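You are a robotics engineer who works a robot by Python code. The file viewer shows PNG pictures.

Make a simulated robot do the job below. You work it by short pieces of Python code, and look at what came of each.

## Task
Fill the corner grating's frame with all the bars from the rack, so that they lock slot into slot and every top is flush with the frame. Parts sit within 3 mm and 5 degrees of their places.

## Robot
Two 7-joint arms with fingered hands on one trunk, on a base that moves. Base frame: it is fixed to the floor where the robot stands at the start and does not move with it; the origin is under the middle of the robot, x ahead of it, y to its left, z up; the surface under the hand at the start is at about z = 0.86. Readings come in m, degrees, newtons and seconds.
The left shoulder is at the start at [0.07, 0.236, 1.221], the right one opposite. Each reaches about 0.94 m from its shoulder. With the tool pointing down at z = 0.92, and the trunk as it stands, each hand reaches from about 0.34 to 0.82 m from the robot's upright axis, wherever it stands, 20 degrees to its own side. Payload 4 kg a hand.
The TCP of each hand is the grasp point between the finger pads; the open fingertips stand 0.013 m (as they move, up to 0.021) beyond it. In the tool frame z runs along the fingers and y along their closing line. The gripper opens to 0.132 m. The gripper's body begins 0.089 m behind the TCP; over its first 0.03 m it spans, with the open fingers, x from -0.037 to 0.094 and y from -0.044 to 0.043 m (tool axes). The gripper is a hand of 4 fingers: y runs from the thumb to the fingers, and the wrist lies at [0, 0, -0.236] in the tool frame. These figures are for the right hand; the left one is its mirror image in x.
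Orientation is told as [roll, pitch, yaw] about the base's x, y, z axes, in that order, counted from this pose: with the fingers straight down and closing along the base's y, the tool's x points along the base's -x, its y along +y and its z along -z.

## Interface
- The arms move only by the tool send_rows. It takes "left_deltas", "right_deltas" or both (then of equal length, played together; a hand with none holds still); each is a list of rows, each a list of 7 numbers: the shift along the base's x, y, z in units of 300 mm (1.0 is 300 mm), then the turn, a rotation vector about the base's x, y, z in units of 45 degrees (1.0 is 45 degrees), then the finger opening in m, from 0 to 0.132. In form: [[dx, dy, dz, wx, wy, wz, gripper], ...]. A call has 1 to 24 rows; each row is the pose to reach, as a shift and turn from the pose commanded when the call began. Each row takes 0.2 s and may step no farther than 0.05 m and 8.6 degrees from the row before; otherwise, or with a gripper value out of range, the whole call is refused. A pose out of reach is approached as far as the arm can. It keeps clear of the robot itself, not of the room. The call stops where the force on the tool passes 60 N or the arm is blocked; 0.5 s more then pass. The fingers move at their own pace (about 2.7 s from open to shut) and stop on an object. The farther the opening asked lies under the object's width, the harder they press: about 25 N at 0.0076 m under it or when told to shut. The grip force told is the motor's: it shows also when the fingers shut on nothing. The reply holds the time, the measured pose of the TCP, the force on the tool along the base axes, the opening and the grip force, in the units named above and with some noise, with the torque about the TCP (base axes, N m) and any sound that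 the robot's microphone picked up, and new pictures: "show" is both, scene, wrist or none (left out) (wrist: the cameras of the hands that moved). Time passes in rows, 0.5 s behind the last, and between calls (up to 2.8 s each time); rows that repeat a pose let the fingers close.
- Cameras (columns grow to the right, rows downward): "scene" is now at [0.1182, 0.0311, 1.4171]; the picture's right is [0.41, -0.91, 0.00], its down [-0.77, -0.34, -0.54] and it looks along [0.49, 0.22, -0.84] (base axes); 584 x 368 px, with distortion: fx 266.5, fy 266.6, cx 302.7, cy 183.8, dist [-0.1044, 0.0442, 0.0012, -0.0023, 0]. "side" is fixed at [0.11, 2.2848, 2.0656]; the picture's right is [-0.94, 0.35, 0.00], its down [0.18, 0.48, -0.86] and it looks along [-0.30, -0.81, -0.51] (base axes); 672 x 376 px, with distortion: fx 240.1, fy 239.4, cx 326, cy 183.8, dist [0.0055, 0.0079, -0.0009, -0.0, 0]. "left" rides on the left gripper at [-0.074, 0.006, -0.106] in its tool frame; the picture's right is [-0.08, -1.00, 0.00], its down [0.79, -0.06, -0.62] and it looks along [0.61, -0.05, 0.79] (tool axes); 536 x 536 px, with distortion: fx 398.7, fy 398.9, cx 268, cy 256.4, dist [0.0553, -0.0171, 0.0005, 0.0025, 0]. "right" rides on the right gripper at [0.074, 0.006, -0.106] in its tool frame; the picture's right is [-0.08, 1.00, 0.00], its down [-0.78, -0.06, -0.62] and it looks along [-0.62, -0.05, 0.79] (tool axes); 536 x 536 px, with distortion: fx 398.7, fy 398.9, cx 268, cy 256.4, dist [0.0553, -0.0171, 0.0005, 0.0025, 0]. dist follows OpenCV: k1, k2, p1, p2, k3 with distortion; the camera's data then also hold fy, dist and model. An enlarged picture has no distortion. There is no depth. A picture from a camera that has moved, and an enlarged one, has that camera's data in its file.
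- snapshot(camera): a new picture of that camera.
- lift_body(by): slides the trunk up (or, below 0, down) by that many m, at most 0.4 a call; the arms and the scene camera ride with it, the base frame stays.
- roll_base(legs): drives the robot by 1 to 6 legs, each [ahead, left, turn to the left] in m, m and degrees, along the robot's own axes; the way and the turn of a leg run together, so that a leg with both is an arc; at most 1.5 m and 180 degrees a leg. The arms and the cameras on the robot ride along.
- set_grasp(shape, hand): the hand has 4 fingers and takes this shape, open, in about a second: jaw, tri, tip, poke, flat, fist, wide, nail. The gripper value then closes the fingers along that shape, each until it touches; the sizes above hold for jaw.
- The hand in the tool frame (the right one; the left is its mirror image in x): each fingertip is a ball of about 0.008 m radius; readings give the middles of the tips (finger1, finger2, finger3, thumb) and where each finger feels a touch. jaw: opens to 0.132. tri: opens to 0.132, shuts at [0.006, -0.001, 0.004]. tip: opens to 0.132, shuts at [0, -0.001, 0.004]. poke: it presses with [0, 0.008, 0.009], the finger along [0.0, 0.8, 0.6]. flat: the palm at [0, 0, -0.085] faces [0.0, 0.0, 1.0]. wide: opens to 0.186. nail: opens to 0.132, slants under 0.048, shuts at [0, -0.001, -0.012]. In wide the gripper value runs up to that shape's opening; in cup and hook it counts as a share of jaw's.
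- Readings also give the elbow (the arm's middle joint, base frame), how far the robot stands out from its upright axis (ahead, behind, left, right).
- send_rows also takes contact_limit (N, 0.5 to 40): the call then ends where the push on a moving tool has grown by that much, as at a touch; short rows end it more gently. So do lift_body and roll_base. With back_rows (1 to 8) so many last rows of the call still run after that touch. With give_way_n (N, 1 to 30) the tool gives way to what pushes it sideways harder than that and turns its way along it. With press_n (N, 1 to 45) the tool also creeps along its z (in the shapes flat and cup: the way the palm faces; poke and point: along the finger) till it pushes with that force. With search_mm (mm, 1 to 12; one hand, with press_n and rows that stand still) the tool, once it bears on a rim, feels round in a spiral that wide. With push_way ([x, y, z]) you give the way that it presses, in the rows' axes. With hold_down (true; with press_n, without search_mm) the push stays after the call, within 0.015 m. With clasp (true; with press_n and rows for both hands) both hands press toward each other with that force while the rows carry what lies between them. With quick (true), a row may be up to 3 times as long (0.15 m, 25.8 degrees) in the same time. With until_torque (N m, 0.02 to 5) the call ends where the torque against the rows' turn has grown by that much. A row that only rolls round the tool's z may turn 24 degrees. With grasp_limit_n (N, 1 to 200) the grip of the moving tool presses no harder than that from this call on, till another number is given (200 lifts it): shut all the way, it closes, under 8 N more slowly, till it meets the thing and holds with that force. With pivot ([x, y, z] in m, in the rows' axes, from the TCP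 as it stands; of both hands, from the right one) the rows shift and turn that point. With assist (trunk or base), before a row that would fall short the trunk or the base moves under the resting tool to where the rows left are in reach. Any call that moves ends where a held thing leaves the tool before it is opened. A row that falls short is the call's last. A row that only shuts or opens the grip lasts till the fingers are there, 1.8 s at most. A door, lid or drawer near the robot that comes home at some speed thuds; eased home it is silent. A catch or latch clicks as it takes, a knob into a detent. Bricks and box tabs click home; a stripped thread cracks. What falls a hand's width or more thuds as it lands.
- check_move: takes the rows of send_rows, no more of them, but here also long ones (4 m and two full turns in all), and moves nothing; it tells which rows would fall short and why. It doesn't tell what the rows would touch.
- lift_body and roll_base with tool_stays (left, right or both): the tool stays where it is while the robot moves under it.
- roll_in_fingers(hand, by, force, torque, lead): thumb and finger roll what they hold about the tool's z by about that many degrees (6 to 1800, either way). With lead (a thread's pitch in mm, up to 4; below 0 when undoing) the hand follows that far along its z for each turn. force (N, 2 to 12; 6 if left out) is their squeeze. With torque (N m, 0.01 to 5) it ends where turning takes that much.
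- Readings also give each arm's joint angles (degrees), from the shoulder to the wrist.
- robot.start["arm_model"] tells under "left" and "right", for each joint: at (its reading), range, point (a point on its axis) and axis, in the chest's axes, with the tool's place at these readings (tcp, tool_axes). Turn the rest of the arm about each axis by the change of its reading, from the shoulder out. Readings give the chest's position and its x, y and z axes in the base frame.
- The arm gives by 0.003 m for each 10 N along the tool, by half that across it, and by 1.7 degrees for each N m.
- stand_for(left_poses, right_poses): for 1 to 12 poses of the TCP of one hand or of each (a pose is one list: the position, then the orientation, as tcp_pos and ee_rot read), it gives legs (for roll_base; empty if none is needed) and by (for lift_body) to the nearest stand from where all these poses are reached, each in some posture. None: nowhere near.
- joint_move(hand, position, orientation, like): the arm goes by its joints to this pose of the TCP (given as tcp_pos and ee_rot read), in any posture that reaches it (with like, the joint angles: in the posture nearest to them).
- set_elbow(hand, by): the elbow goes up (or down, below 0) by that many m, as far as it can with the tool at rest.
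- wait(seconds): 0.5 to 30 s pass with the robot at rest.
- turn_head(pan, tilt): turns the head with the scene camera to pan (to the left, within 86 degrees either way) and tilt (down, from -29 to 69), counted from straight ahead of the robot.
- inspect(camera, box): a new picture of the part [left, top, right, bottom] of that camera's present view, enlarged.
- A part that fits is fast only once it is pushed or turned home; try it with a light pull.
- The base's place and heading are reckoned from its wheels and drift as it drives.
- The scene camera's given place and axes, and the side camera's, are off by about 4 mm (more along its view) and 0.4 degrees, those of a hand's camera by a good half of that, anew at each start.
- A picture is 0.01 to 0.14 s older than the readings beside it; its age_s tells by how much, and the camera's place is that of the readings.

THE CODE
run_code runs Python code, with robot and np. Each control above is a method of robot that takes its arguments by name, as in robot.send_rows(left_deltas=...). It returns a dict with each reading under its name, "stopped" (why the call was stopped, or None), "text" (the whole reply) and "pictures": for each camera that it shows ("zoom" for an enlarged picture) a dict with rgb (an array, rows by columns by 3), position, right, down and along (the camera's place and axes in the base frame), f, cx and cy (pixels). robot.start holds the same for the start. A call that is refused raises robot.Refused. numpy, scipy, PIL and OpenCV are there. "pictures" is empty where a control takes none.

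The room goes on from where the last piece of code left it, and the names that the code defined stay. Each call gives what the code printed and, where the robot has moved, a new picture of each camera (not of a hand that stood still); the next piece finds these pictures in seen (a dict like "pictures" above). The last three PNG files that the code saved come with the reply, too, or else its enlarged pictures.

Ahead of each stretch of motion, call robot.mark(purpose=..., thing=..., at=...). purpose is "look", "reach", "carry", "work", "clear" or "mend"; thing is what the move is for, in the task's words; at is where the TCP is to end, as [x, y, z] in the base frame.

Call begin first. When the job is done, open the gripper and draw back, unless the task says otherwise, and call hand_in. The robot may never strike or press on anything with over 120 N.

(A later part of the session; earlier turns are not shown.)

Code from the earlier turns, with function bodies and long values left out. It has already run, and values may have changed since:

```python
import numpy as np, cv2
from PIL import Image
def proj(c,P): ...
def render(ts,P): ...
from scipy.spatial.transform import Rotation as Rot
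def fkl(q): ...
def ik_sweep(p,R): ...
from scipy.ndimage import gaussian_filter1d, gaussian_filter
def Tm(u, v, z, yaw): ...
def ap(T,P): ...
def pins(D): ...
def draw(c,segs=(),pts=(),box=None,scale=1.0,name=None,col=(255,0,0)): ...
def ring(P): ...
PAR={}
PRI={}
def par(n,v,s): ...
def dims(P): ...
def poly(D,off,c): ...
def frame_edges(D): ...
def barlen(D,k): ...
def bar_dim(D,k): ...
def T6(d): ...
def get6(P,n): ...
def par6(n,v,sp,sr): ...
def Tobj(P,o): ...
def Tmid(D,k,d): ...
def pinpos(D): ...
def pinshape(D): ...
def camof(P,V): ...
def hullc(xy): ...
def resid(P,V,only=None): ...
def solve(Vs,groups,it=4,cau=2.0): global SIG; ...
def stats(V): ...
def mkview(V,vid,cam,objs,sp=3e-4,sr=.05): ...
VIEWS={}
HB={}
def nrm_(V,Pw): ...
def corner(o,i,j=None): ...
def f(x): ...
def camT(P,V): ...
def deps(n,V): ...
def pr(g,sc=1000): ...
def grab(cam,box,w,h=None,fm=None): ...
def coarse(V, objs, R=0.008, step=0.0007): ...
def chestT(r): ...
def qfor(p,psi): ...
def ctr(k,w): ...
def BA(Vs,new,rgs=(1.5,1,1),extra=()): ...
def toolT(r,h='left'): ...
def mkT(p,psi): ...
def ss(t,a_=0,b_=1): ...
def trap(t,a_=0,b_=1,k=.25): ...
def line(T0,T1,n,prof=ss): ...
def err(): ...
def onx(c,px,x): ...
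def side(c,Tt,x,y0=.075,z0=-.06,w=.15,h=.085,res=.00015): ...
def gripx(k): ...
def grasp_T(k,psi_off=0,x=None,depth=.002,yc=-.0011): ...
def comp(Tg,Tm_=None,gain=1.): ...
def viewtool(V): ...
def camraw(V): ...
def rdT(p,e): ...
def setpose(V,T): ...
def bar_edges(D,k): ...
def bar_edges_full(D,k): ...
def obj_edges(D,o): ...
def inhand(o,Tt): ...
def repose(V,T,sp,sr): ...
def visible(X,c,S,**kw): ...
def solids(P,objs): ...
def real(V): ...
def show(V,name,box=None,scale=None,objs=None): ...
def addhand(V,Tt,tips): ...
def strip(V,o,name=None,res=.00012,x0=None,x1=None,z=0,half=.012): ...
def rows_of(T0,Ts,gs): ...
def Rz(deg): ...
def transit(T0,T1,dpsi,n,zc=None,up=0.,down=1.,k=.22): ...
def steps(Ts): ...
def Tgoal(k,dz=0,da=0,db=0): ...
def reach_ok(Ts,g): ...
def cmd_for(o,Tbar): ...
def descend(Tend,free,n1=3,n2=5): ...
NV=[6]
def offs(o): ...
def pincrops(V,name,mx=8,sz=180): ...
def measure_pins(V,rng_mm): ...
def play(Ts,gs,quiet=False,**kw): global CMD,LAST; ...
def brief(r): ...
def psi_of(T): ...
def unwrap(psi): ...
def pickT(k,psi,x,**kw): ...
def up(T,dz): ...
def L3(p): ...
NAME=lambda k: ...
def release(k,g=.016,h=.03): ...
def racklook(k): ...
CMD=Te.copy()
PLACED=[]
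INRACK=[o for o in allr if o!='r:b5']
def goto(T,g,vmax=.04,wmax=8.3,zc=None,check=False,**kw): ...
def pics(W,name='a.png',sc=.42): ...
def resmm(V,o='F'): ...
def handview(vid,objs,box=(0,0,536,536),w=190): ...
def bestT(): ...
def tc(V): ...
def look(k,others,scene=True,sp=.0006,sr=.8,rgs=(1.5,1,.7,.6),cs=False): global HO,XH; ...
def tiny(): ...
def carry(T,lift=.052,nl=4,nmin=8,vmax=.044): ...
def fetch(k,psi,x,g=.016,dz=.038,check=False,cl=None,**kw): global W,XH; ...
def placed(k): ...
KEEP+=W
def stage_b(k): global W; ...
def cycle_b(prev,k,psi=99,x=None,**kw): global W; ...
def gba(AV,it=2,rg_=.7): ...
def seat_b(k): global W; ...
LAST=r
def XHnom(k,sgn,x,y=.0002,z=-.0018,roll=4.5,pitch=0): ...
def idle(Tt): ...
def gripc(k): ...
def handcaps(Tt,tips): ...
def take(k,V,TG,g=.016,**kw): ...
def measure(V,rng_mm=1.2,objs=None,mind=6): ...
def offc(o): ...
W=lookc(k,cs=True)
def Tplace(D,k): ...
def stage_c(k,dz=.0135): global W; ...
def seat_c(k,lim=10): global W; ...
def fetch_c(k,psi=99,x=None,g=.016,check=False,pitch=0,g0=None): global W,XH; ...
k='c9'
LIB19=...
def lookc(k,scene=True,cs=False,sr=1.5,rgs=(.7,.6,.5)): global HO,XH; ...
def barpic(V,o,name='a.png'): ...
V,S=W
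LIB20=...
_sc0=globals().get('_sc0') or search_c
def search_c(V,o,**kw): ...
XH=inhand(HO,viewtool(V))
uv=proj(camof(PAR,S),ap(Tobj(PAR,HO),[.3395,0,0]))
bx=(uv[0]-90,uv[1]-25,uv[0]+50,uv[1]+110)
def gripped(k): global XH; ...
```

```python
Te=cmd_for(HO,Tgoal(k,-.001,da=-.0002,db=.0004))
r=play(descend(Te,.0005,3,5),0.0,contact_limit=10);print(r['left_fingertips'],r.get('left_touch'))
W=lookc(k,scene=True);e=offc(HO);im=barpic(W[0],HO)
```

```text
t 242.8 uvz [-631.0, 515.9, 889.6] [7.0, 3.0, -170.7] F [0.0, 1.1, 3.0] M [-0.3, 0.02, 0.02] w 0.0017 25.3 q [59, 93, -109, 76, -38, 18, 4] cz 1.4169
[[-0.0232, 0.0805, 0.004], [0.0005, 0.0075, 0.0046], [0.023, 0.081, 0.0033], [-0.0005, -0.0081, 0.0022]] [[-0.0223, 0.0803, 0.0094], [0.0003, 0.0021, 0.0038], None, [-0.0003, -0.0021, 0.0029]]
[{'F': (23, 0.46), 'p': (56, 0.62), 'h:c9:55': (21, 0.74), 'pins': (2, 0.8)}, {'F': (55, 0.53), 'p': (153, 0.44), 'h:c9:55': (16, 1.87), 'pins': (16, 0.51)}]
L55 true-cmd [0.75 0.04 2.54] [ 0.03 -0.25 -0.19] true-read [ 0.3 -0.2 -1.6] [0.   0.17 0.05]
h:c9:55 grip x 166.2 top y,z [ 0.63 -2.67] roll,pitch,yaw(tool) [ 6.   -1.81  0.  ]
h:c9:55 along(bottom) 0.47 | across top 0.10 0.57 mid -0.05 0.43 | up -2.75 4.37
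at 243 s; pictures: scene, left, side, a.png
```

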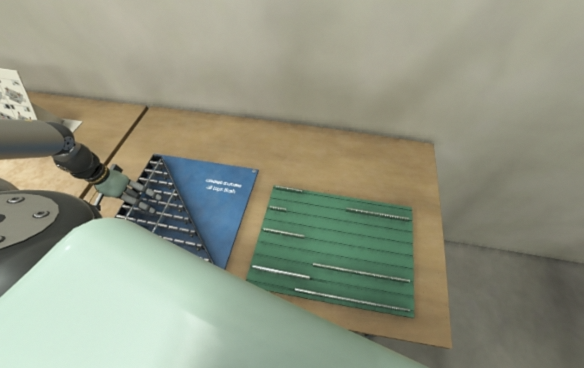

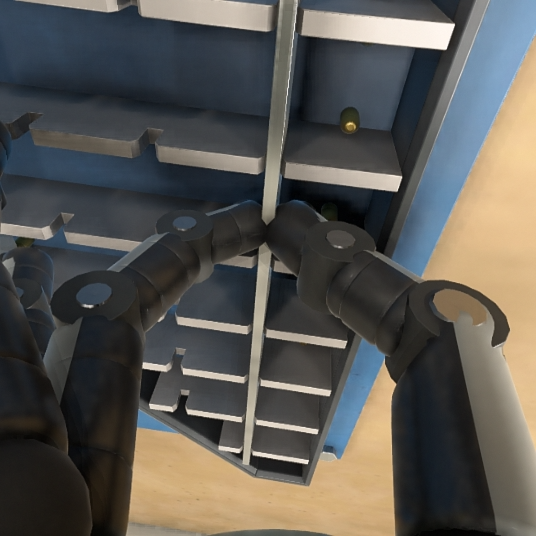

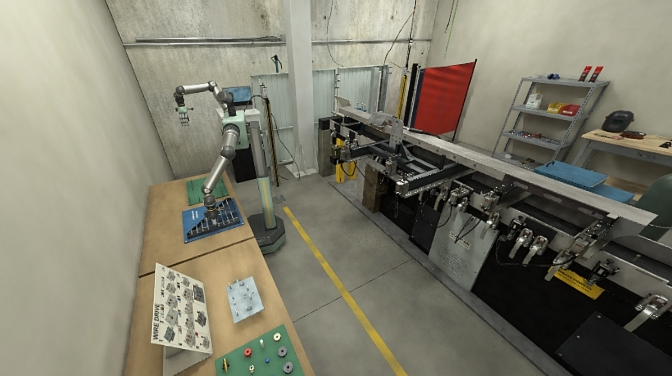

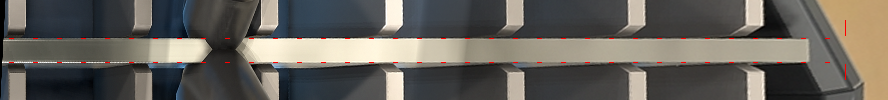

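```python
V,S=W
def refit_flat(W,o):
    k=o.split(':')[1];X=np.linalg.inv(HB[o])@Tgoal(k,.0003);rv=Rot.from_matrix(X[:3,:3]).as_rotvec();PAR[o+'.s']=rv[1]
    for ch in 'xz':PAR[o+'.'+ch]=0
    for rg_ in(.8,.6,.5):
        for U in W:measure(U,rg_ if U is W[0] else 1.2,mind=3)
        solve(W,[U['id'] for U in W]+[o],it=2)
    print([stats(U) for U in W]);return offc(o)
e=refit_flat(W,HO);im=barpic(V,HO)
```

```text
[{'F': (23, 0.48), 'p': (56, 0.62), 'h:c9:55': (21, 1.04), 'pins': (2, 0.59)}, {'F': (55, 0.54), 'p': (156, 0.44), 'h:c9:55': (20, 0.8), 'pins': (16, 0.52)}]
h:c9:55 along(bottom) 0.28 | across top 0.27 0.24 mid 0.22 0.18 | up 0.08 -0.00
at 243 s; pictures: a.png
```

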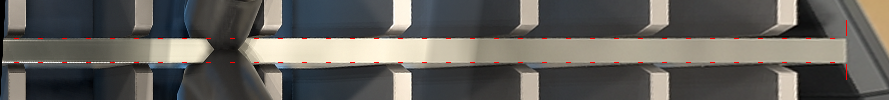

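```python
LIB21=r'''
def search_c(V,o,**kw):
    _sc0(V,o,**kw);k=o.split(':')[1];c=camof(PAR,V);D=dims(PAR);L=barlen(D,k);G=gaussian_filter(V['rgb'].astype(np.float32),(1,1,0))
    far=0 if (ap(HB[o],[0,0,0])-c['position'])@c['along']>(ap(HB[o],[L,0,0])-c['position'])@c['along'] else L;sg=1 if far else -1
    if L<.13:return
    ys=np.r_[np.linspace(-.001,.001,5),-.0042,-.0036,.0036,.0042];out=[];f=lambda q:cv2.remap(G,q[None,:,0].astype(np.float32),q[None,:,1].astype(np.float32),1)[0]
    for s_ in np.arange(-5,5.01,.04):
        d=get6(PAR,o);d[4]=np.radians(s_);T=HB[o]@Tmid(D,k,d);p=proj(c,ap(T,np.c_[0*ys+far,ys,0*ys]));e=proj(c,ap(T,[far+sg*.001,0,0]))-proj(c,ap(T,[far,0,0]));e=2.5*e/np.linalg.norm(e)
        g=f(p+e)-f(p-e);ins=np.array([f(p[:5]-e*j).mean(0) for j in(1,2,3,4,6,8,10)]);rough=np.linalg.norm(np.diff(ins,axis=0),axis=1).max()
        out.append((min(np.linalg.norm(g[:5].mean(0)),45)-.7*min(np.linalg.norm(g[5:],axis=1).mean(),45)-.6*rough-.4*s_*s_,s_))
    PAR[o+'.s']=np.radians(max(out)[1])
def lean(k,T,deg=1.2):
    """goal with the bar rolled a little, so that the idle fingers ride higher"""
    o=[]
    for s in(-1,1):
        A=np.eye(4);A[:3,:3]=Rot.from_euler('x',s*deg,degrees=True).as_matrix();c_=np.array([0,0,-.005]);A[:3,3]=c_-A[:3,:3]@c_;o.append(T@A)
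    return max(o,key=lambda X:ap(X@np.linalg.inv(XH),[0,.08,0])[2])
def stage_c(k,dz=.0135):
    global W
    r=play(descend(cmd_for(HO,lean(k,Tgoal(k,dz,db=.0004))),.005,3,4),0.0,contact_limit=5)
    W=lookc(k,scene=False);e=offc(HO);barpic(W[0],HO);return e
def seat_c(k,lim=10):
    global W
    Te=cmd_for(HO,lean(k,Tgoal(k,-.0008,da=-.0001,db=.0002)))
    r=play(descend(Te,.001,2,4),0.0,contact_limit=lim);print(r.get('left_touch'))
    W=lookc(k,scene=False);e=offc(HO);barpic(W[0],HO,'b.png');return e
'''
exec(LIB21);open('lib.py','a').write(LIB21)
tiny();release('c9')
k='c8';e=fetch_c(k);im=barpic(W[0],HO)
```

```text
t 245.8 uvz [-630.3, 515.9, 915.1] [6.5, 3.1, -170.7] F [-0.4, -1.4, -1.2] M [0.02, -0.01, 0.0] w 0.0155 0.0 q [60, 96, -105, 80, -43, 16, 2] cz 1.4168
t 253.1 uvz [83.2, 361.9, 903.1] [7.5, 0.0, 98.9] F [0.2, 0.3, -0.3] M [0.01, -0.02, 0.01] w 0.0152 0.1 q [71, 3, -111, 105, -70, -17, 24] cz 1.4169
{'r': (19, 0.58)} true-cmd [ 0.47 -0.18  0.03] [ 0.   0.  -0.3]
t 255.9 uvz [81.3, 361.8, 877.4] [7.6, 0.0, 99.3] F [0.45, 0.07, 0.02] M [0.01, 0.01, -0.01] w 0.0 25.2 q [69, 3, -112, 101, -68, -18, 21] cz 1.4169
touch [None, [-0.0002, 0.0008, 0.0036], None, [0.0, -0.002, 0.0038]]
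{'r': (3, 0.4), 'h:c8:57': (17, 0.82)}
h:c8:57 grip x 156.6 top y,z [ 0.04 -2.18] roll,pitch,yaw(tool) [7.54 0.01 0.21]
rows 24 [0.049 5.994] quick
t 261.2 uvz [-596.0, 507.9, 919.7] [7.6, 0.0, -170.7] F [0.1, 0.7, -1.9] M [0.05, -0.01, 0.03] w 0.0 25.0 q [71, 97, -111, 85, -50, 13, 3] cz 1.416
[[-0.0222, 0.0897, -0.0008], [0.0, 0.0058, 0.0052], [0.0227, 0.0802, 0.0032], [-0.0005, -0.0074, 0.003]]
[{'F': (20, 0.3), 'p': (106, 0.77), 'h:c8:58': (17, 0.86), 'pins': (8, 0.61)}, {'F': (56, 0.52), 'p': (159, 0.46), 'h:c8:58': (19, 0.91), 'pins': (14, 0.55)}]
L58 true-cmd [-2.32  1.32 -0.75] [ 0.    0.03 -0.29] true-read [-0.  -0.5 -0.7] [-0.02  0.09 -0.25]
h:c8:58 grip x 156.6 top y,z [ 0.26 -2.03] roll,pitch,yaw(tool) [7.76 2.29 0.37]
h:c8:58 along(bottom) 2.18 | across top 2.91 1.28 mid 2.95 1.33 | up 24.88 37.00
at 261 s; pictures: scene, left, side, a.png
```

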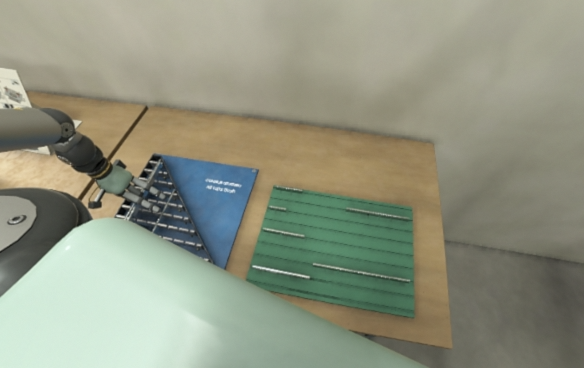

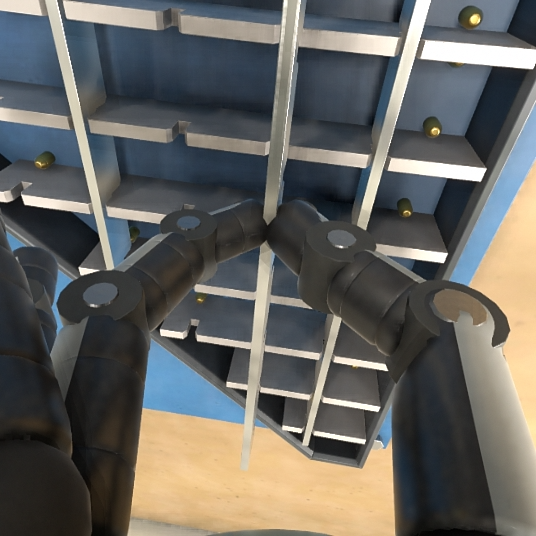

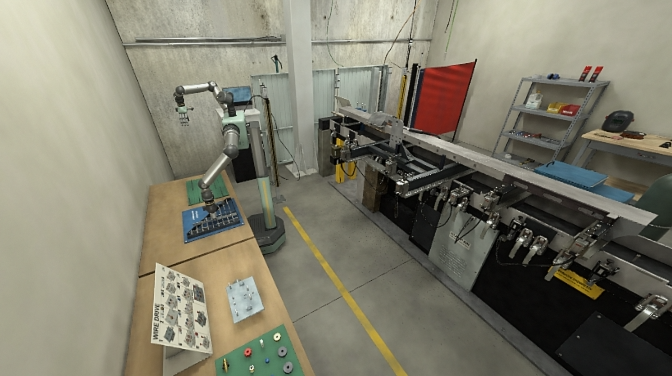

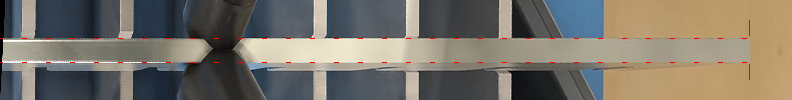

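```python
def stage_c(k,dz=.0135):
    global W
    Te=cmd_for(HO,lean(k,Tgoal(k,dz,db=.0004)));Te[:2,3]+=.4*(viewtool(W[0])[:2,3]-CMD[:2,3])
    r=play(descend(Te,.004,3,4),0.0,contact_limit=5)
    W=lookc(k,scene=False);e=offc(HO);barpic(W[0],HO);return e
def okc(e): return np.abs(e[2:4,1]).max()<2.2 and abs(e[4:,0].mean())<1.6 and abs(e[0,2]-e[1,2])<6
e=stage_c(k);assert okc(e)
e=seat_c(k)
```

```text
t 263.7 uvz [-593.5, 504.9, 902.6] [9.1, -2.2, -170.7] F [0.0, 0.4, -2.4] M [0.01, -0.03, 0.0] w 0.0 24.7 q [69, 93, -112, 81, -48, 16, 4] cz 1.416
[{'F': (15, 0.44), 'p': (103, 0.79), 'h:c8:59': (17, 0.97), 'pins': (8, 0.53)}]
L59 true-cmd [-0.47  0.63 -0.24] [ 0.1  -0.06 -0.33] true-read [ 0.4  1.2 -0.6] [-0.02  0.07 -0.04]
h:c8:59 grip x 156.6 top y,z [ 0.21 -2.21] roll,pitch,yaw(tool) [7.62 2.64 0.27]
h:c8:59 along(bottom) 0.38 | across top -0.98 -0.48 mid -1.22 -0.72 | up 13.12 15.40
t 265.2 uvz [-594.1, 505.7, 888.6] [8.6, -2.9, -170.8] F [-0.1, 1.9, 1.4] M [0.01, -0.01, 0.01] w 0.0 24.8 q [67, 91, -114, 79, -46, 17, 5] cz 1.416
[None, [-0.0007, 0.0011, 0.0036], None, [0.0005, -0.0025, 0.0037]]
[{'F': (12, 0.28), 'p': (100, 0.8), 'h:c8:60': (17, 0.94), 'pins': (6, 0.5)}]
L60 true-cmd [0.3  0.58 0.91] [-0.03  0.14 -0.22] true-read [ 0.8  0.4 -0.5] [ 0.12 -0.01  0.1 ]
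h:c8:60 grip x 156.6 top y,z [ 0.12 -2.36] roll,pitch,yaw(tool) [7.49 2.69 0.41]
h:c8:60 along(bottom) 0.10 | across top -0.41 -0.52 mid -0.61 -0.71 | up 0.67 0.31
at 265 s; pictures: scene, left, side, a.png, b.png
```

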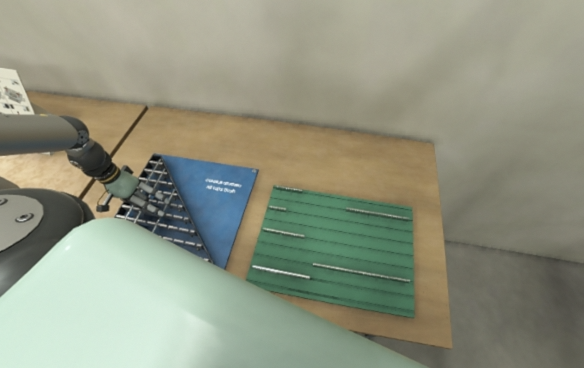

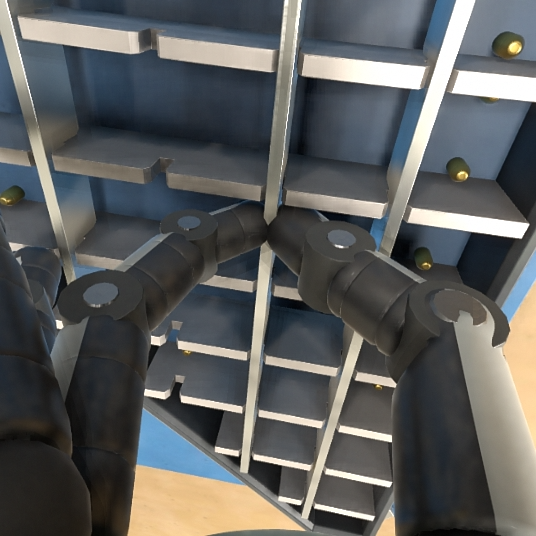

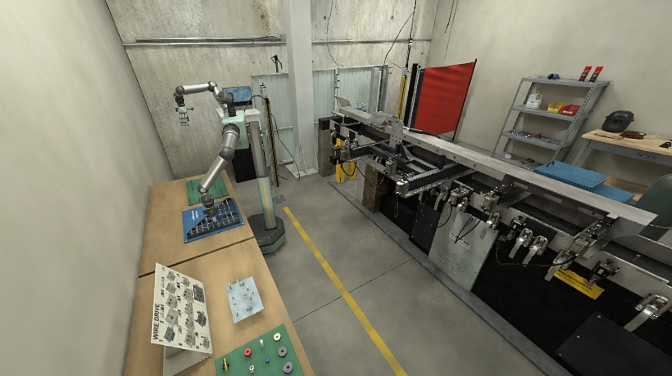

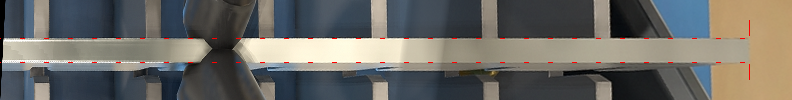

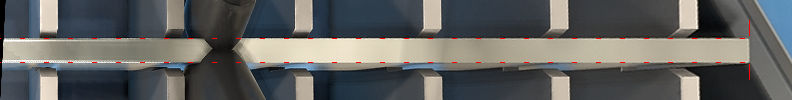

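```python
def cycle_c(prev,k,**kw):
    tiny()
    if prev:release(prev)
    e=fetch_c(k,**kw);barpic(W[0],HO,'c.png');assert np.abs(e[:,:2]).max()<6 and e[:2,2].min()>22.5
    e=stage_c(k);assert okc(e)
    e=seat_c(k)
k='c7';cycle_c('c8',k)
```

```text
t 267.9 uvz [-593.9, 506.0, 917.6] [8.6, -2.9, -170.8] F [-0.5, 0.1, 0.4] M [0.01, 0.04, 0.0] w 0.0178 0.1 q [69, 95, -109, 82, -52, 15, 3] cz 1.416
t 274.9 uvz [89.8, 437.9, 904.3] [7.3, 0.4, 99.0] F [-0.6, -0.2, 0.1] M [-0.02, 0.01, -0.02] w 0.0178 0.0 q [74, 6, -109, 96, -69, -11, 13] cz 1.4126
{'r': (16, 0.64)} true-cmd [-0.3  -0.02 -0.08] [ 0.2  -0.38 -0.18]
t 277.9 uvz [91.4, 437.6, 877.2] [7.4, -0.3, 99.1] F [-0.17, -0.28, 0.66] M [-0.02, 0.05, 0.01] w 0.0017 25.1 q [72, 5, -111, 92, -67, -11, 10] cz 1.4125
touch [None, [0.0006, 0.001, 0.0033], None, [0.0002, -0.0031, 0.0033]]
{'h:c7:62': (17, 0.84)}
h:c7:62 grip x 131.0 top y,z [-0.63 -1.96] roll,pitch,yaw(tool) [ 7.34  0.32 -0.25]
rows 24 [0.046 5.97 ] 
t 283.7 uvz [-556.9, 480.2, 921.4] [7.4, -0.1, -171.4] F [-0.7, 0.4, -1.2] M [0.01, -0.01, 0.0] w 0.0013 24.7 q [72, 102, -112, 96, -49, 7, 7] cz 1.4133
[[-0.0226, 0.0768, 0.0036], [-0.0002, 0.0058, 0.0043], [0.0231, 0.077, 0.0035], [0.0, -0.0091, 0.0019]]
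[{'F': (18, 0.23), 'p': (120, 0.74), 'h:c7:63': (17, 0.84), 'pins': (8, 0.53)}, {'F': (57, 0.57), 'p': (152, 0.47), 'h:c7:63': (16, 0.97), 'pins': (14, 0.53)}]
L63 true-cmd [0.02 0.34 0.49] [ 0.25 -0.1  -0.19] true-read [-0.   0.7 -0.8] [ 0.05 -0.04  0.08]
h:c7:63 grip x 130.5 top y,z [-0.57 -1.91] roll,pitch,yaw(tool) [ 6.59 -1.17 -0.15]
h:c7:63 along(bottom) 0.39 | across top 0.80 -1.02 mid 0.65 -1.16 | up 35.22 29.53
t 285.4 uvz [-557.0, 481.2, 903.4] [7.7, 0.8, -171.0] F [-0.2, 0.2, -1.1] M [0.0, 0.0, -0.02] w 0.0013 24.7 q [70, 100, -115, 95, -44, 7, 8] cz 1.4133
[{'F': (12, 0.11), 'p': (115, 0.67), 'h:c7:64': (17, 0.99), 'pins': (2, 0.33)}]
L64 true-cmd [0.28 0.36 1.05] [ 0.04 -0.02 -0.3 ] true-read [ 0.2 -0.5 -1.2] [ 0.16 -0.01 -0.04]
h:c7:64 grip x 130.5 top y,z [-0.6  -2.07] roll,pitch,yaw(tool) [ 6.5  -1.15 -0.24]
h:c7:64 along(bottom) 0.48 | across top -0.06 -0.18 mid -0.27 -0.39 | up 14.68 13.72
t 287.0 uvz [-556.4, 480.6, 888.1] [7.8, 1.4, -171.0] F [-1.0, -0.2, 2.9] M [-0.15, 0.03, 0.02] w 0.0013 24.7 q [69, 98, -116, 94, -40, 8, 8] cz 1.4126
[[-0.0229, 0.0767, 0.0107], [0.0005, 0.0017, 0.0041], None, [0.0002, -0.0029, 0.0029]]
[{'F': (11, 0.18), 'p': (111, 0.8), 'h:c7:65': (17, 0.92), 'pins': (2, 0.6)}]
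L65 true-cmd [0.4  0.07 2.16] [ 0.21 -0.22 -0.34] true-read [-0.6 -0.5  0.2] [-0.06 -0.1  -0.05]
h:c7:65 grip x 130.5 top y,z [-0.37 -2.21] roll,pitch,yaw(tool) [ 6.4  -1.36 -0.26]
h:c7:65 along(bottom) -0.14 | across top -0.05 -0.20 mid -0.32 -0.46 | up 0.57 0.37
at 287 s; pictures: scene, left, side, c.png, a.png, b.png
```

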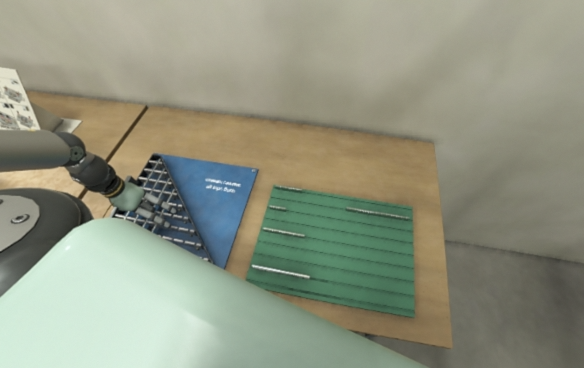

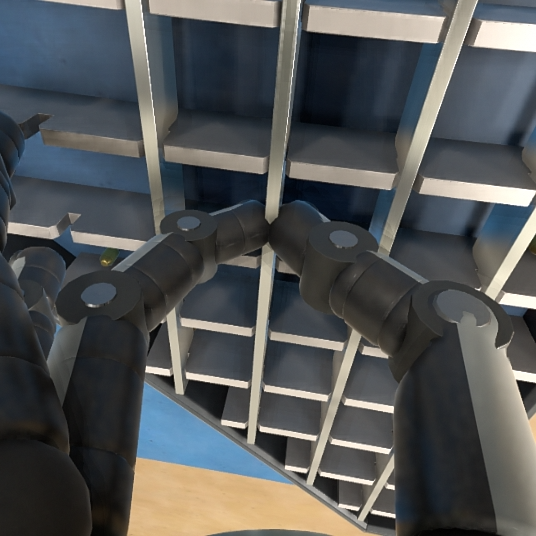

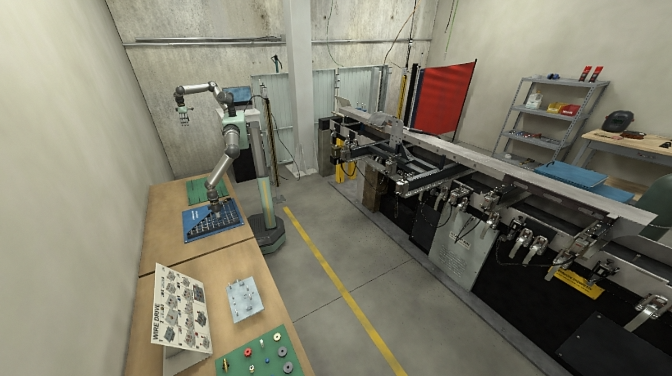

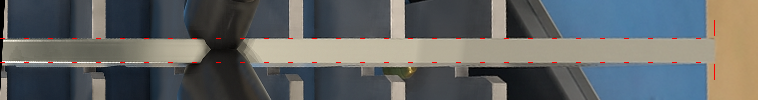

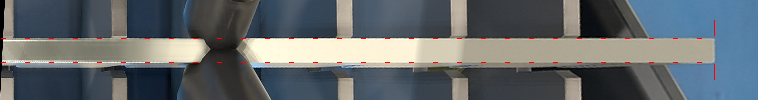

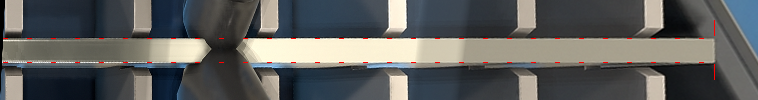

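```python
def ikq(T):
    Ci=np.linalg.inv(chestT(LAST));R=Ci[:3,:3]@T[:3,:3];q,mg=ik_sweep(ap(Ci,T[:3,3]),R)
    if q is None:return None,mg
    _,RR,_,A_=fkl(q);e=Rot.from_matrix(R@RR.T).as_rotvec();q[6]=(q[6]+np.degrees(e@A_[6])+180)%360-180;return q.round(0),round(mg)
for kk,psi in(('c5',99),('c4',99),('c3',99),('c3',279),('c2',99),('c2',279),('c1',99),('c1',279)):
    TG_,X=pickT(kk,psi,gripc(kk),y=-.0006,z=-.0015,roll=7.5);Tp=Tgoal(kk,0)@np.linalg.inv(X);print(kk,psi,ikq(TG_),ikq(up(TG_,.03)),'| place',round(unwrap(psi_of(Tp))),ikq(Tp),ikq(up(Tp,.035)))
assert ikq(pickT('c5',99,gripc('c5'),roll=7.5)[0])[1]>8
k='c5';cycle_c('c7',k)
```

```text
c5 99 (array([  74.,   -9., -115.,   40.,  -66.,   13.,  -23.]), 14) (array([  79.,   -6., -115.,   48.,  -67.,   14.,  -18.]), 17) | place 189 (array([  53.,   99., -105.,  108.,  -37.,   -1.,   17.]), 36) (array([  60.,  104., -105.,  112.,  -44.,   -1.,   17.]), 32)
c4 99 (array([  76.,   35., -125.,  122.,  -56.,  -24.,    4.]), 22) (array([  73.,   39., -115.,  126.,  -66.,  -24.,    7.]), 18) | place 189 (array([  64.,   99., -115.,  113.,  -38.,   -7.,   20.]), 31) (array([  72.,  104., -115.,  117.,  -47.,   -7.,   20.]), 27)
c3 99 (array([  75.,   42., -115.,  107.,  -61.,  -13.,  -14.]), 23) (array([  86.,   40., -125.,  112.,  -57.,   -8.,   -8.]), 22) | place 9 (array([  63.,   90., -115.,  125.,  -49.,  -33., -141.]), 19) (array([  80.,   95., -125.,  130.,  -58.,  -32., -139.]), 14)
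c3 279 (array([  72.,   43., -115.,  116.,  -59.,  -35.,  171.]), 25) (array([  84.,   41., -125.,  121.,  -57.,  -31.,  178.]), 22) | place 189 (array([  61.,   98., -115.,  120.,  -35.,  -13.,   24.]), 24) (array([  82.,  106., -125.,  124.,  -48.,  -14.,   23.]), 20)
c2 99 (array([  79.,   35., -115.,   76.,  -62.,    5.,  -34.]), 22) (array([  88.,   35., -125.,   82.,  -57.,   10.,  -28.]), 22) | place 9 (array([ -13.,   83.,  -35.,  128.,  -58.,  -38., -135.]), 16) (array([ -11.,   89.,  -35.,  133.,  -61.,  -35., -129.]), 11)
c2 279 (array([  78.,   42., -115.,   92.,  -54.,  -16.,  152.]), 30) (array([  82.,   44., -115.,   96.,  -57.,  -15.,  154.]), 27) | place 189 (array([  70.,   96., -125.,  124.,  -36.,  -19.,   27.]), 20) (array([  79.,  103., -125.,  129.,  -46.,  -18.,   29.]), 15)
c1 99 (array([  78.,   43., -115.,   94.,  -61.,   -4.,  -26.]), 23) (array([  88.,   42., -125.,   99.,  -57.,    0.,  -21.]), 22) | place 9 (array([ -12.,   76.,  -35.,  132.,  -68.,  -46., -128.]), 12) (array([  -9.,   80.,  -35.,  138.,  -73.,  -42., -120.]), 6)
c1 279 (array([  76.,   48., -115.,  106.,  -55.,  -26.,  158.]), 29) (array([  80.,   49., -115.,  110.,  -58.,  -24.,  161.]), 26) | place 189 (array([  66.,   94., -125.,  130.,  -33.,  -25.,   31.]), 14) (array([  86.,  102., -135.,  135.,  -45.,  -25.,   32.]), 9)
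t 290.4 uvz [-556.6, 479.7, 917.7] [7.9, 1.2, -171.0] F [0.2, 0.5, -0.6] M [0.01, 0.01, 0.0] w 0.016 0.1 q [70, 102, -112, 97, -46, 7, 7] cz 1.4141
t 297.8 uvz [126.3, 627.9, 904.3] [7.4, 0.4, 99.0] F [-0.3, 0.2, -0.8] M [0.02, -0.02, 0.0] w 0.016 0.1 q [78, -5, -112, 50, -68, 10, -19] cz 1.4136
{'r': (14, 0.5)} true-cmd [ 0.91 -0.88  0.79] [ 0.09 -0.42 -0.21]
t 301.3 uvz [125.0, 628.9, 876.9] [7.4, -0.5, 98.8] F [0.14, -0.19, 0.31] M [0.02, -0.02, -0.02] w 0.0003 24.6 q [75, -8, -114, 42, -67, 12, -22] cz 1.4136
touch [None, [-0.0004, 0.0029, 0.0046], None, [-0.0003, -0.0007, 0.004]]
{'h:c5:67': (15, 0.61)}
h:c5:67 grip x 93.7 top y,z [ 1.74 -1.64] roll,pitch,yaw(tool) [ 7.36  0.51 -0.24]
rows 24 [0.046 5.967] 
t 307.1 uvz [-486.0, 444.0, 920.9] [7.3, -0.5, -171.5] F [0.5, -0.6, -0.4] M [0.01, 0.0, 0.0] w 0.0003 25.2 q [61, 104, -106, 112, -44, -2, 17] cz 1.4139
[[-0.0233, 0.0866, 0.0003], [-0.0005, 0.0067, 0.005], [0.0225, 0.0784, 0.0043], [0.0004, -0.0065, 0.0028]]
[{'F': (18, 0.18), 'p': (92, 0.65), 'h:c5:68': (15, 0.85), 'pins': (4, 0.95)}, {'F': (42, 0.83), 'p': (119, 0.39), 'h:c5:68': (8, 1.33), 'pins': (10, 0.34)}]
L68 true-cmd [-0.27  0.47  0.5 ] [ 0.08  0.09 -0.3 ] true-read [-1.4  0.2 -0.3] [0.08 0.03 0.07]
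h:c5:68 grip x 93.4 top y,z [ 1.51 -2.21] roll,pitch,yaw(tool) [ 7.93 -0.44 -0.21]
h:c5:68 along(bottom) 0.50 | across top 1.19 -0.11 mid 1.31 0.00 | up 34.44 31.50
t 308.9 uvz [-485.6, 443.0, 900.5] [9.0, 0.5, -170.9] F [-0.1, -0.1, -1.0] M [0.02, -0.01, 0.01] w 0.0003 25.1 q [59, 102, -109, 109, -38, 0, 16] cz 1.4139
[{'F': (16, 0.17), 'p': (87, 0.67), 'h:c5:69': (15, 0.79), 'pins': (2, 1.12)}]
L69 true-cmd [ 1.08 -0.26  0.72] [ 0.31  0.3  -0.2 ] true-read [0.1 0.3 0.8] [ 0.18  0.07 -0.05]
h:c5:69 grip x 93.4 top y,z [ 1.46 -2.36] roll,pitch,yaw(tool) [ 7.8  -0.93 -0.24]
h:c5:69 along(bottom) -0.27 | across top -1.22 -0.98 mid -1.41 -1.17 | up 14.31 13.37
t 310.6 uvz [-487.0, 443.8, 887.6] [9.1, 0.6, -170.9] F [-0.2, -2.1, -1.7] M [-0.03, -0.01, 0.0] w 0.0003 25.5 q [58, 100, -110, 107, -35, 0, 16] cz 1.4139
[None, [-0.0001, 0.003, 0.0034], None, [0.0, -0.0011, 0.0042]]
[{'F': (14, 0.22), 'p': (84, 0.59), 'h:c5:70': (15, 0.75), 'pins': (2, 0.49)}]
L70 true-cmd [1.11 0.1  1.16] [ 0.06  0.27 -0.14] true-read [ 0.2  0.2 -0.6] [ 0.1   0.07 -0.06]
h:c5:70 grip x 93.4 top y,z [ 1.59 -2.47] roll,pitch,yaw(tool) [ 7.69 -0.55 -0.17]
h:c5:70 along(bottom) 0.60 | across top 0.03 0.11 mid -0.21 -0.12 | up -0.46 0.02
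at 311 s; pictures: scene, left, side, c.png, a.png, b.png
```

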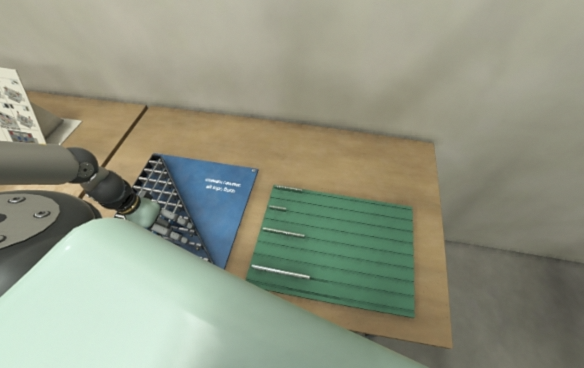

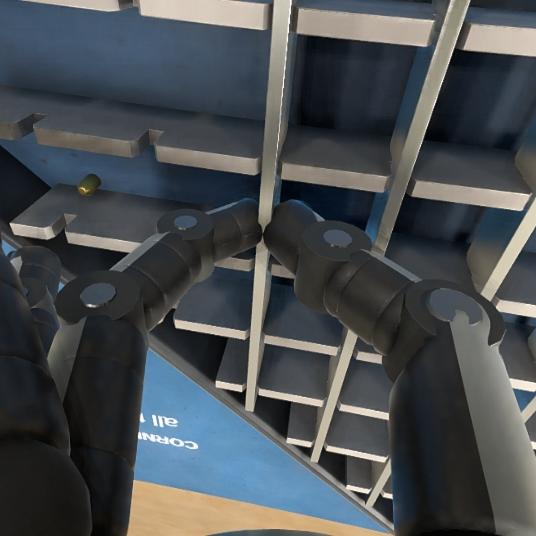

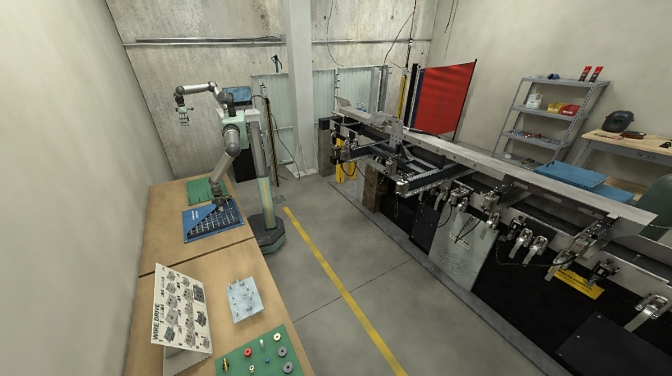

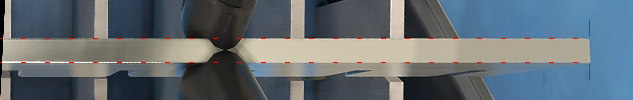

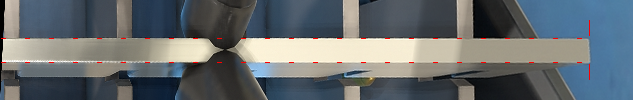

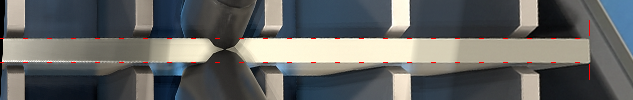

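```python
k='c4';cycle_c('c5',k)
```

```text
t 313.2 uvz [-487.1, 444.6, 916.1] [9.0, 0.6, -170.9] F [0.0, -0.5, -0.7] M [-0.02, 0.02, -0.01] w 0.0168 0.0 q [59, 104, -106, 111, -40, 0, 16] cz 1.4139
t 317.4 uvz [-117.4, 399.4, 904.6] [7.5, 0.2, 99.0] F [-0.7, -0.1, 1.2] M [-0.02, 0.03, -0.03] w 0.0167 0.0 q [66, 41, -107, 126, -72, -26, 6] cz 1.4114
{'r': (11, 0.57)} true-cmd [ 0.6  -0.2   1.26] [-0.01 -0.22 -0.17]
t 320.4 uvz [-118.6, 400.0, 876.0] [7.5, 0.2, 99.0] F [0.31, -0.08, -0.17] M [-0.01, -0.04, 0.0] w 0.0008 25.0 q [64, 41, -108, 122, -68, -28, 1] cz 1.4114
touch [None, [0.0001, 0.0033, 0.0044], None, [-0.0001, -0.0014, 0.0033]]
{'h:c4:72': (11, 0.56)}
h:c4:72 grip x 83.8 top y,z [ 1.71 -3.02] roll,pitch,yaw(tool) [ 7.49 -0.17 -0.06]
rows 19 [0.032 7.98 ] 
t 325.1 uvz [-451.1, 434.2, 918.6] [7.5, 0.2, -171.2] F [1.1, -1.2, -0.3] M [0.01, 0.01, 0.0] w 0.0008 25.6 q [62, 103, -108, 118, -43, -7, 21] cz 1.4134
[[-0.023, 0.0775, 0.0033], [0.0002, 0.0083, 0.0044], [0.0234, 0.0832, 0.0017], [-0.0001, -0.0074, 0.0026]]
[{'F': (19, 0.49), 'p': (84, 0.5), 'h:c4:73': (11, 0.88), 'pins': (4, 1.13)}, {'F': (32, 0.96), 'p': (83, 0.5), 'h:c4:73': (6, 0.61), 'pins': (10, 0.37)}]
L73 true-cmd [ 1.11  0.43 -0.17] [-0.05  0.04 -0.28] true-read [ 1.3  0.3 -0. ] [-0.07  0.05  0.  ]
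h:c4:73 grip x 84.1 top y,z [ 1.79 -3.07] roll,pitch,yaw(tool) [7.83 0.72 0.05]
h:c4:73 along(bottom) 0.41 | across top -0.68 -1.63 mid -0.62 -1.56 | up 30.65 33.01
t 327.0 uvz [-450.8, 435.3, 899.6] [9.0, -0.6, -170.9] F [-0.3, -0.4, -1.7] M [-0.04, 0.0, 0.0] w 0.0011 25.1 q [61, 100, -110, 114, -39, -4, 20] cz 1.4134
[{'F': (18, 0.37), 'p': (73, 0.52), 'h:c4:74': (11, 0.77), 'pins': (4, 1.01)}]
L74 true-cmd [ 1.26  0.47 -0.17] [ 0.12  0.11 -0.25] true-read [ 0.5 -0.3  0.5] [0.03 0.05 0.06]
h:c4:74 grip x 84.1 top y,z [ 1.7  -3.17] roll,pitch,yaw(tool) [7.74 0.92 0.18]
h:c4:74 along(bottom) 0.70 | across top -0.29 -0.48 mid -0.50 -0.69 | up 13.01 14.02
t 328.7 uvz [-450.8, 434.9, 886.9] [9.2, -1.0, -170.8] F [1.8, -0.8, 0.6] M [0.0, -0.01, -0.02] w 0.0011 25.1 q [60, 98, -111, 112, -37, -4, 20] cz 1.4134
[None, [0.0004, 0.0033, 0.0043], None, [-0.0002, -0.0007, 0.0038]]
[{'F': (14, 0.28), 'p': (69, 0.64), 'h:c4:75': (11, 0.9), 'pins': (2, 0.53)}]
L75 true-cmd [1.21 0.67 0.78] [ 0.05 -0.02 -0.28] true-read [-0.2 -0.1 -0.2] [ 0.01  0.13 -0.01]
h:c4:75 grip x 84.2 top y,z [ 1.78 -3.26] roll,pitch,yaw(tool) [7.66 0.62 0.16]
h:c4:75 along(bottom) 0.24 | across top 0.26 0.14 mid 0.01 -0.10 | up 0.79 -0.23
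at 329 s; pictures: scene, left, side, c.png, a.png, b.png
```

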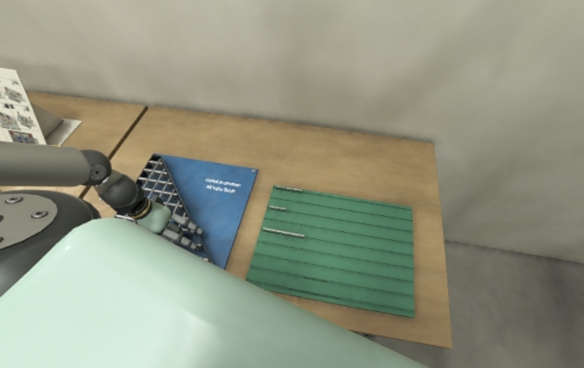

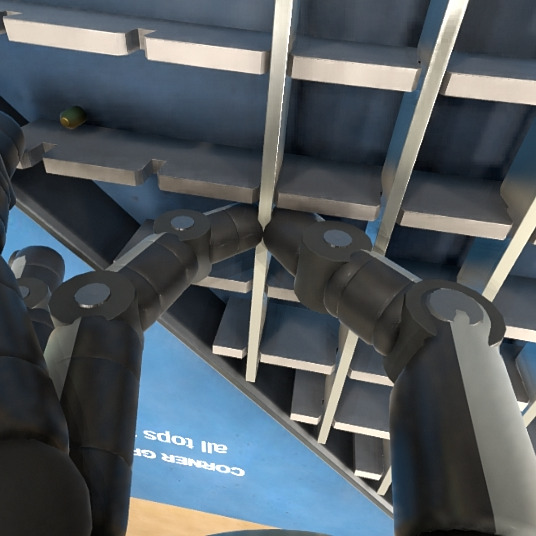

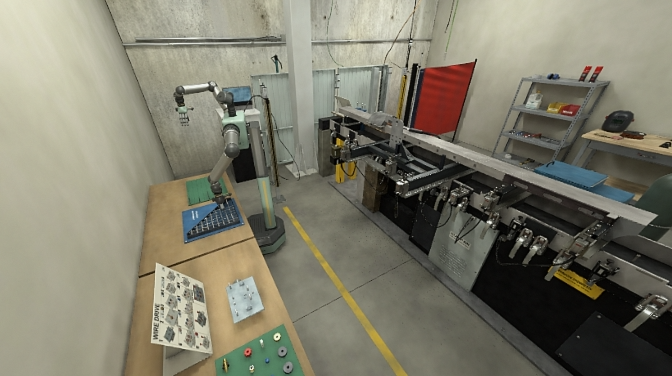

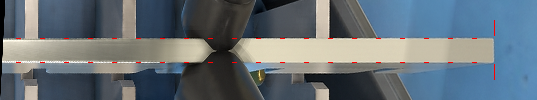

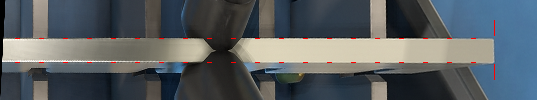

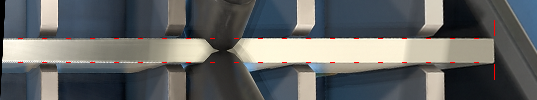

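```python
def dry(seq):
    T0=up(CMD,.03);Ts=[T0]
    for kk,psi in seq:
        TG_,X=pickT(kk,psi,gripc(kk),y=-.0006,z=-.0015,roll=7.5);Tp=Tgoal(kk,0)@np.linalg.inv(X)
        Ts+=transit(Ts[-1],up(TG_,.026),unwrap(psi_of(TG_))-unwrap(psi_of(Ts[-1])),3)+[TG_,up(TG_,.05)]
        Ts+=transit(Ts[-1],up(Tp,.035),unwrap(psi_of(Tp))-unwrap(psi_of(Ts[-1])),3)+[Tp,up(Tp,.03)]
    print(seq,robot.check_move(left_deltas=rows_of(CMD,Ts,.016))['text'][:600])
dry([('c2',279),('c1',279)]);dry([('c3',99)]);dry([('c3',279)]);tiny()
```

```text
[('c2', 279), ('c1', 279)] every row is in reach
left fingertips at the last pose, as now bent (base frame): [[0.306, 0.313, 0.925], [0.318, 0.385, 0.916], [0.351, 0.32, 0.925], [0.315, 0.4, 0.915]]
[('c3', 99)] every row is in reach
left fingertips at the last pose, as now bent (base frame): [[0.351, 0.552, 0.925], [0.339, 0.48, 0.916], [0.305, 0.545, 0.925], [0.341, 0.465, 0.915]]
[('c3', 279)] left hand would fall short: row 6 (row 6: joint 5, 7 at its end (1 is at the shoulder); short by 0.007 m and 0.0 degrees; another posture of the arm reaches the last pose; with assist the robot looks for a place from which the rows are in reach)
left fingertips at the last pose, as now bent (base frame): [[0.33, 0.389, 0.925], [0.342, 0.462, 0.916], [0.375, 0.397, 0.925], [0.34, 0.476, 0.915]]
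at 329 s; pictures: scene, side
```

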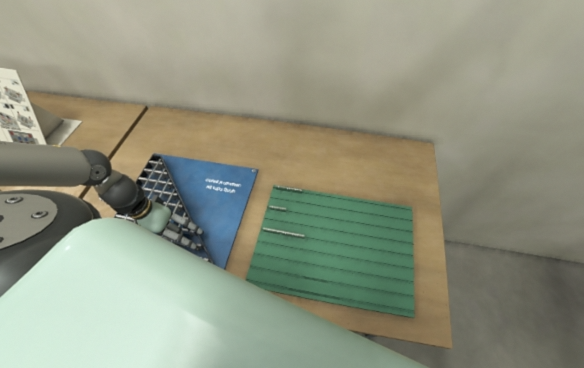

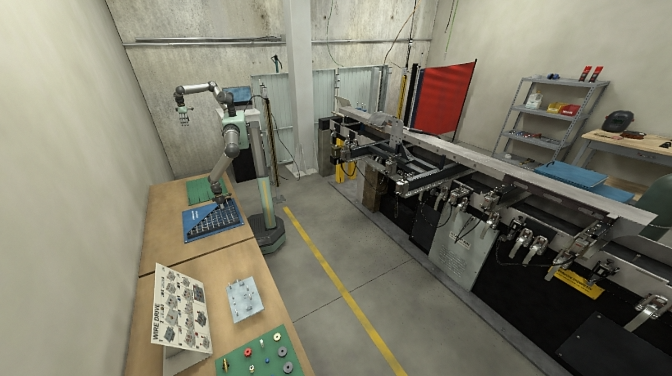

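```python
k='c2';cycle_c('c4',k,psi=279)
```

```text
t 331.4 uvz [-453.5, 433.9, 916.7] [9.1, -1.0, -170.8] F [-1.0, 0.7, -0.4] M [0.03, 0.02, -0.01] w 0.0171 0.0 q [61, 102, -107, 116, -43, -4, 20] cz 1.4134
t 335.0 uvz [-163.3, 665.9, 903.3] [7.3, 0.1, -81.4] F [-1.4, 0.5, 0.6] M [0.0, -0.01, 0.03] w 0.0171 0.1 q [72, 46, -100, 95, -64, -21, 150] cz 1.411
{'r': (15, 0.54)} true-cmd [ 0.94 -0.92  0.16] [-0.22  0.11 -0.5 ]
t 338.9 uvz [-165.6, 666.8, 876.5] [7.2, 0.2, -80.8] F [-0.72, -0.13, -0.15] M [0.01, -0.01, 0.02] w 0.0001 24.5 q [70, 44, -102, 92, -60, -21, 148] cz 1.4108
touch [None, [-0.0002, 0.002, 0.0039], None, [0.0001, -0.0023, 0.0044]]
{'r': (3, 0.08), 'h:c2:77': (9, 0.52)}
h:c2:77 grip x 49.8 top y,z [ 0.76 -2.24] roll,pitch,yaw(tool) [ 7.16 -0.21  0.13]
rows 19 [0.032 8.033] 
t 343.2 uvz [-377.1, 400.9, 921.7] [7.2, 0.2, -170.9] F [0.5, 0.8, -0.8] M [0.0, 0.02, 0.0] w 0.0001 24.8 q [59, 100, -110, 129, -40, -18, 30] cz 1.4161
[[-0.0226, 0.0773, 0.0036], [0.0003, 0.0066, 0.0055], [0.0227, 0.0776, 0.0043], [0.0006, -0.0075, 0.002]]
[{'F': (28, 0.53), 'p': (33, 0.49), 'h:c2:78': (9, 0.96), 'pins': (2, 0.72)}, {'F': (20, 0.46), 'p': (18, 0.79)}]
L78 true-cmd [ 0.08  1.29 -0.18] [ 0.07 -0.11 -0.18] true-read [-0.6  0.9 -2.3] [ 0.06 -0.07 -0.01]
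h:c2:78 grip x 49.8 top y,z [ 0.8  -2.34] roll,pitch,yaw(tool) [ 7.09 -0.14  0.18]
h:c2:78 along(bottom) 1.34 | across top 0.09 -0.26 mid 0.06 -0.29 | up 31.80 32.01
t 345.1 uvz [-379.0, 400.6, 903.3] [8.3, 0.2, -171.0] F [0.2, 0.7, 0.3] M [-0.03, 0.03, -0.01] w 0.0001 25.2 q [58, 98, -112, 126, -36, -17, 28] cz 1.4161
[{'F': (30, 0.37), 'p': (35, 0.32), 'h:c2:79': (10, 0.87), 'pins': (2, 0.63)}]
L79 true-cmd [ 0.34  0.64 -0.01] [ 0.16 -0.15 -0.43] true-read [ 1.4  0.2 -2.1] [ 0.01 -0.04  0.08]
h:c2:79 grip x 49.6 top y,z [ 0.84 -2.56] roll,pitch,yaw(tool) [7.01 0.51 0.05]
h:c2:79 along(bottom) 0.69 | across top -0.14 -0.24 mid -0.37 -0.47 | up 13.27 14.39
t 346.6 uvz [-378.5, 400.4, 887.6] [8.0, -0.5, -170.4] F [0.3, -1.4, 1.1] M [0.0, 0.0, 0.0] w 0.0001 24.8 q [57, 96, -113, 124, -34, -18, 28] cz 1.4161
[None, [0.0007, 0.0024, 0.0039], None, [0.0008, -0.002, 0.0036]]
[{'F': (23, 0.48), 'p': (30, 0.37), 'h:c2:80': (10, 0.89), 'pins': (2, 1.15)}]
L80 true-cmd [0.41 0.98 0.8 ] [ 0.25  0.01 -0.03] true-read [ 0.5  0.5 -0.3] [ 0.08 -0.05 -0.06]
h:c2:80 grip x 49.7 top y,z [ 0.99 -2.72] roll,pitch,yaw(tool) [6.96 1.21 0.56]
h:c2:80 along(bottom) 0.80 | across top 0.04 -0.04 mid -0.15 -0.23 | up -0.54 0.73
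at 347 s; pictures: scene, left, side, c.png, a.png, b.png
```

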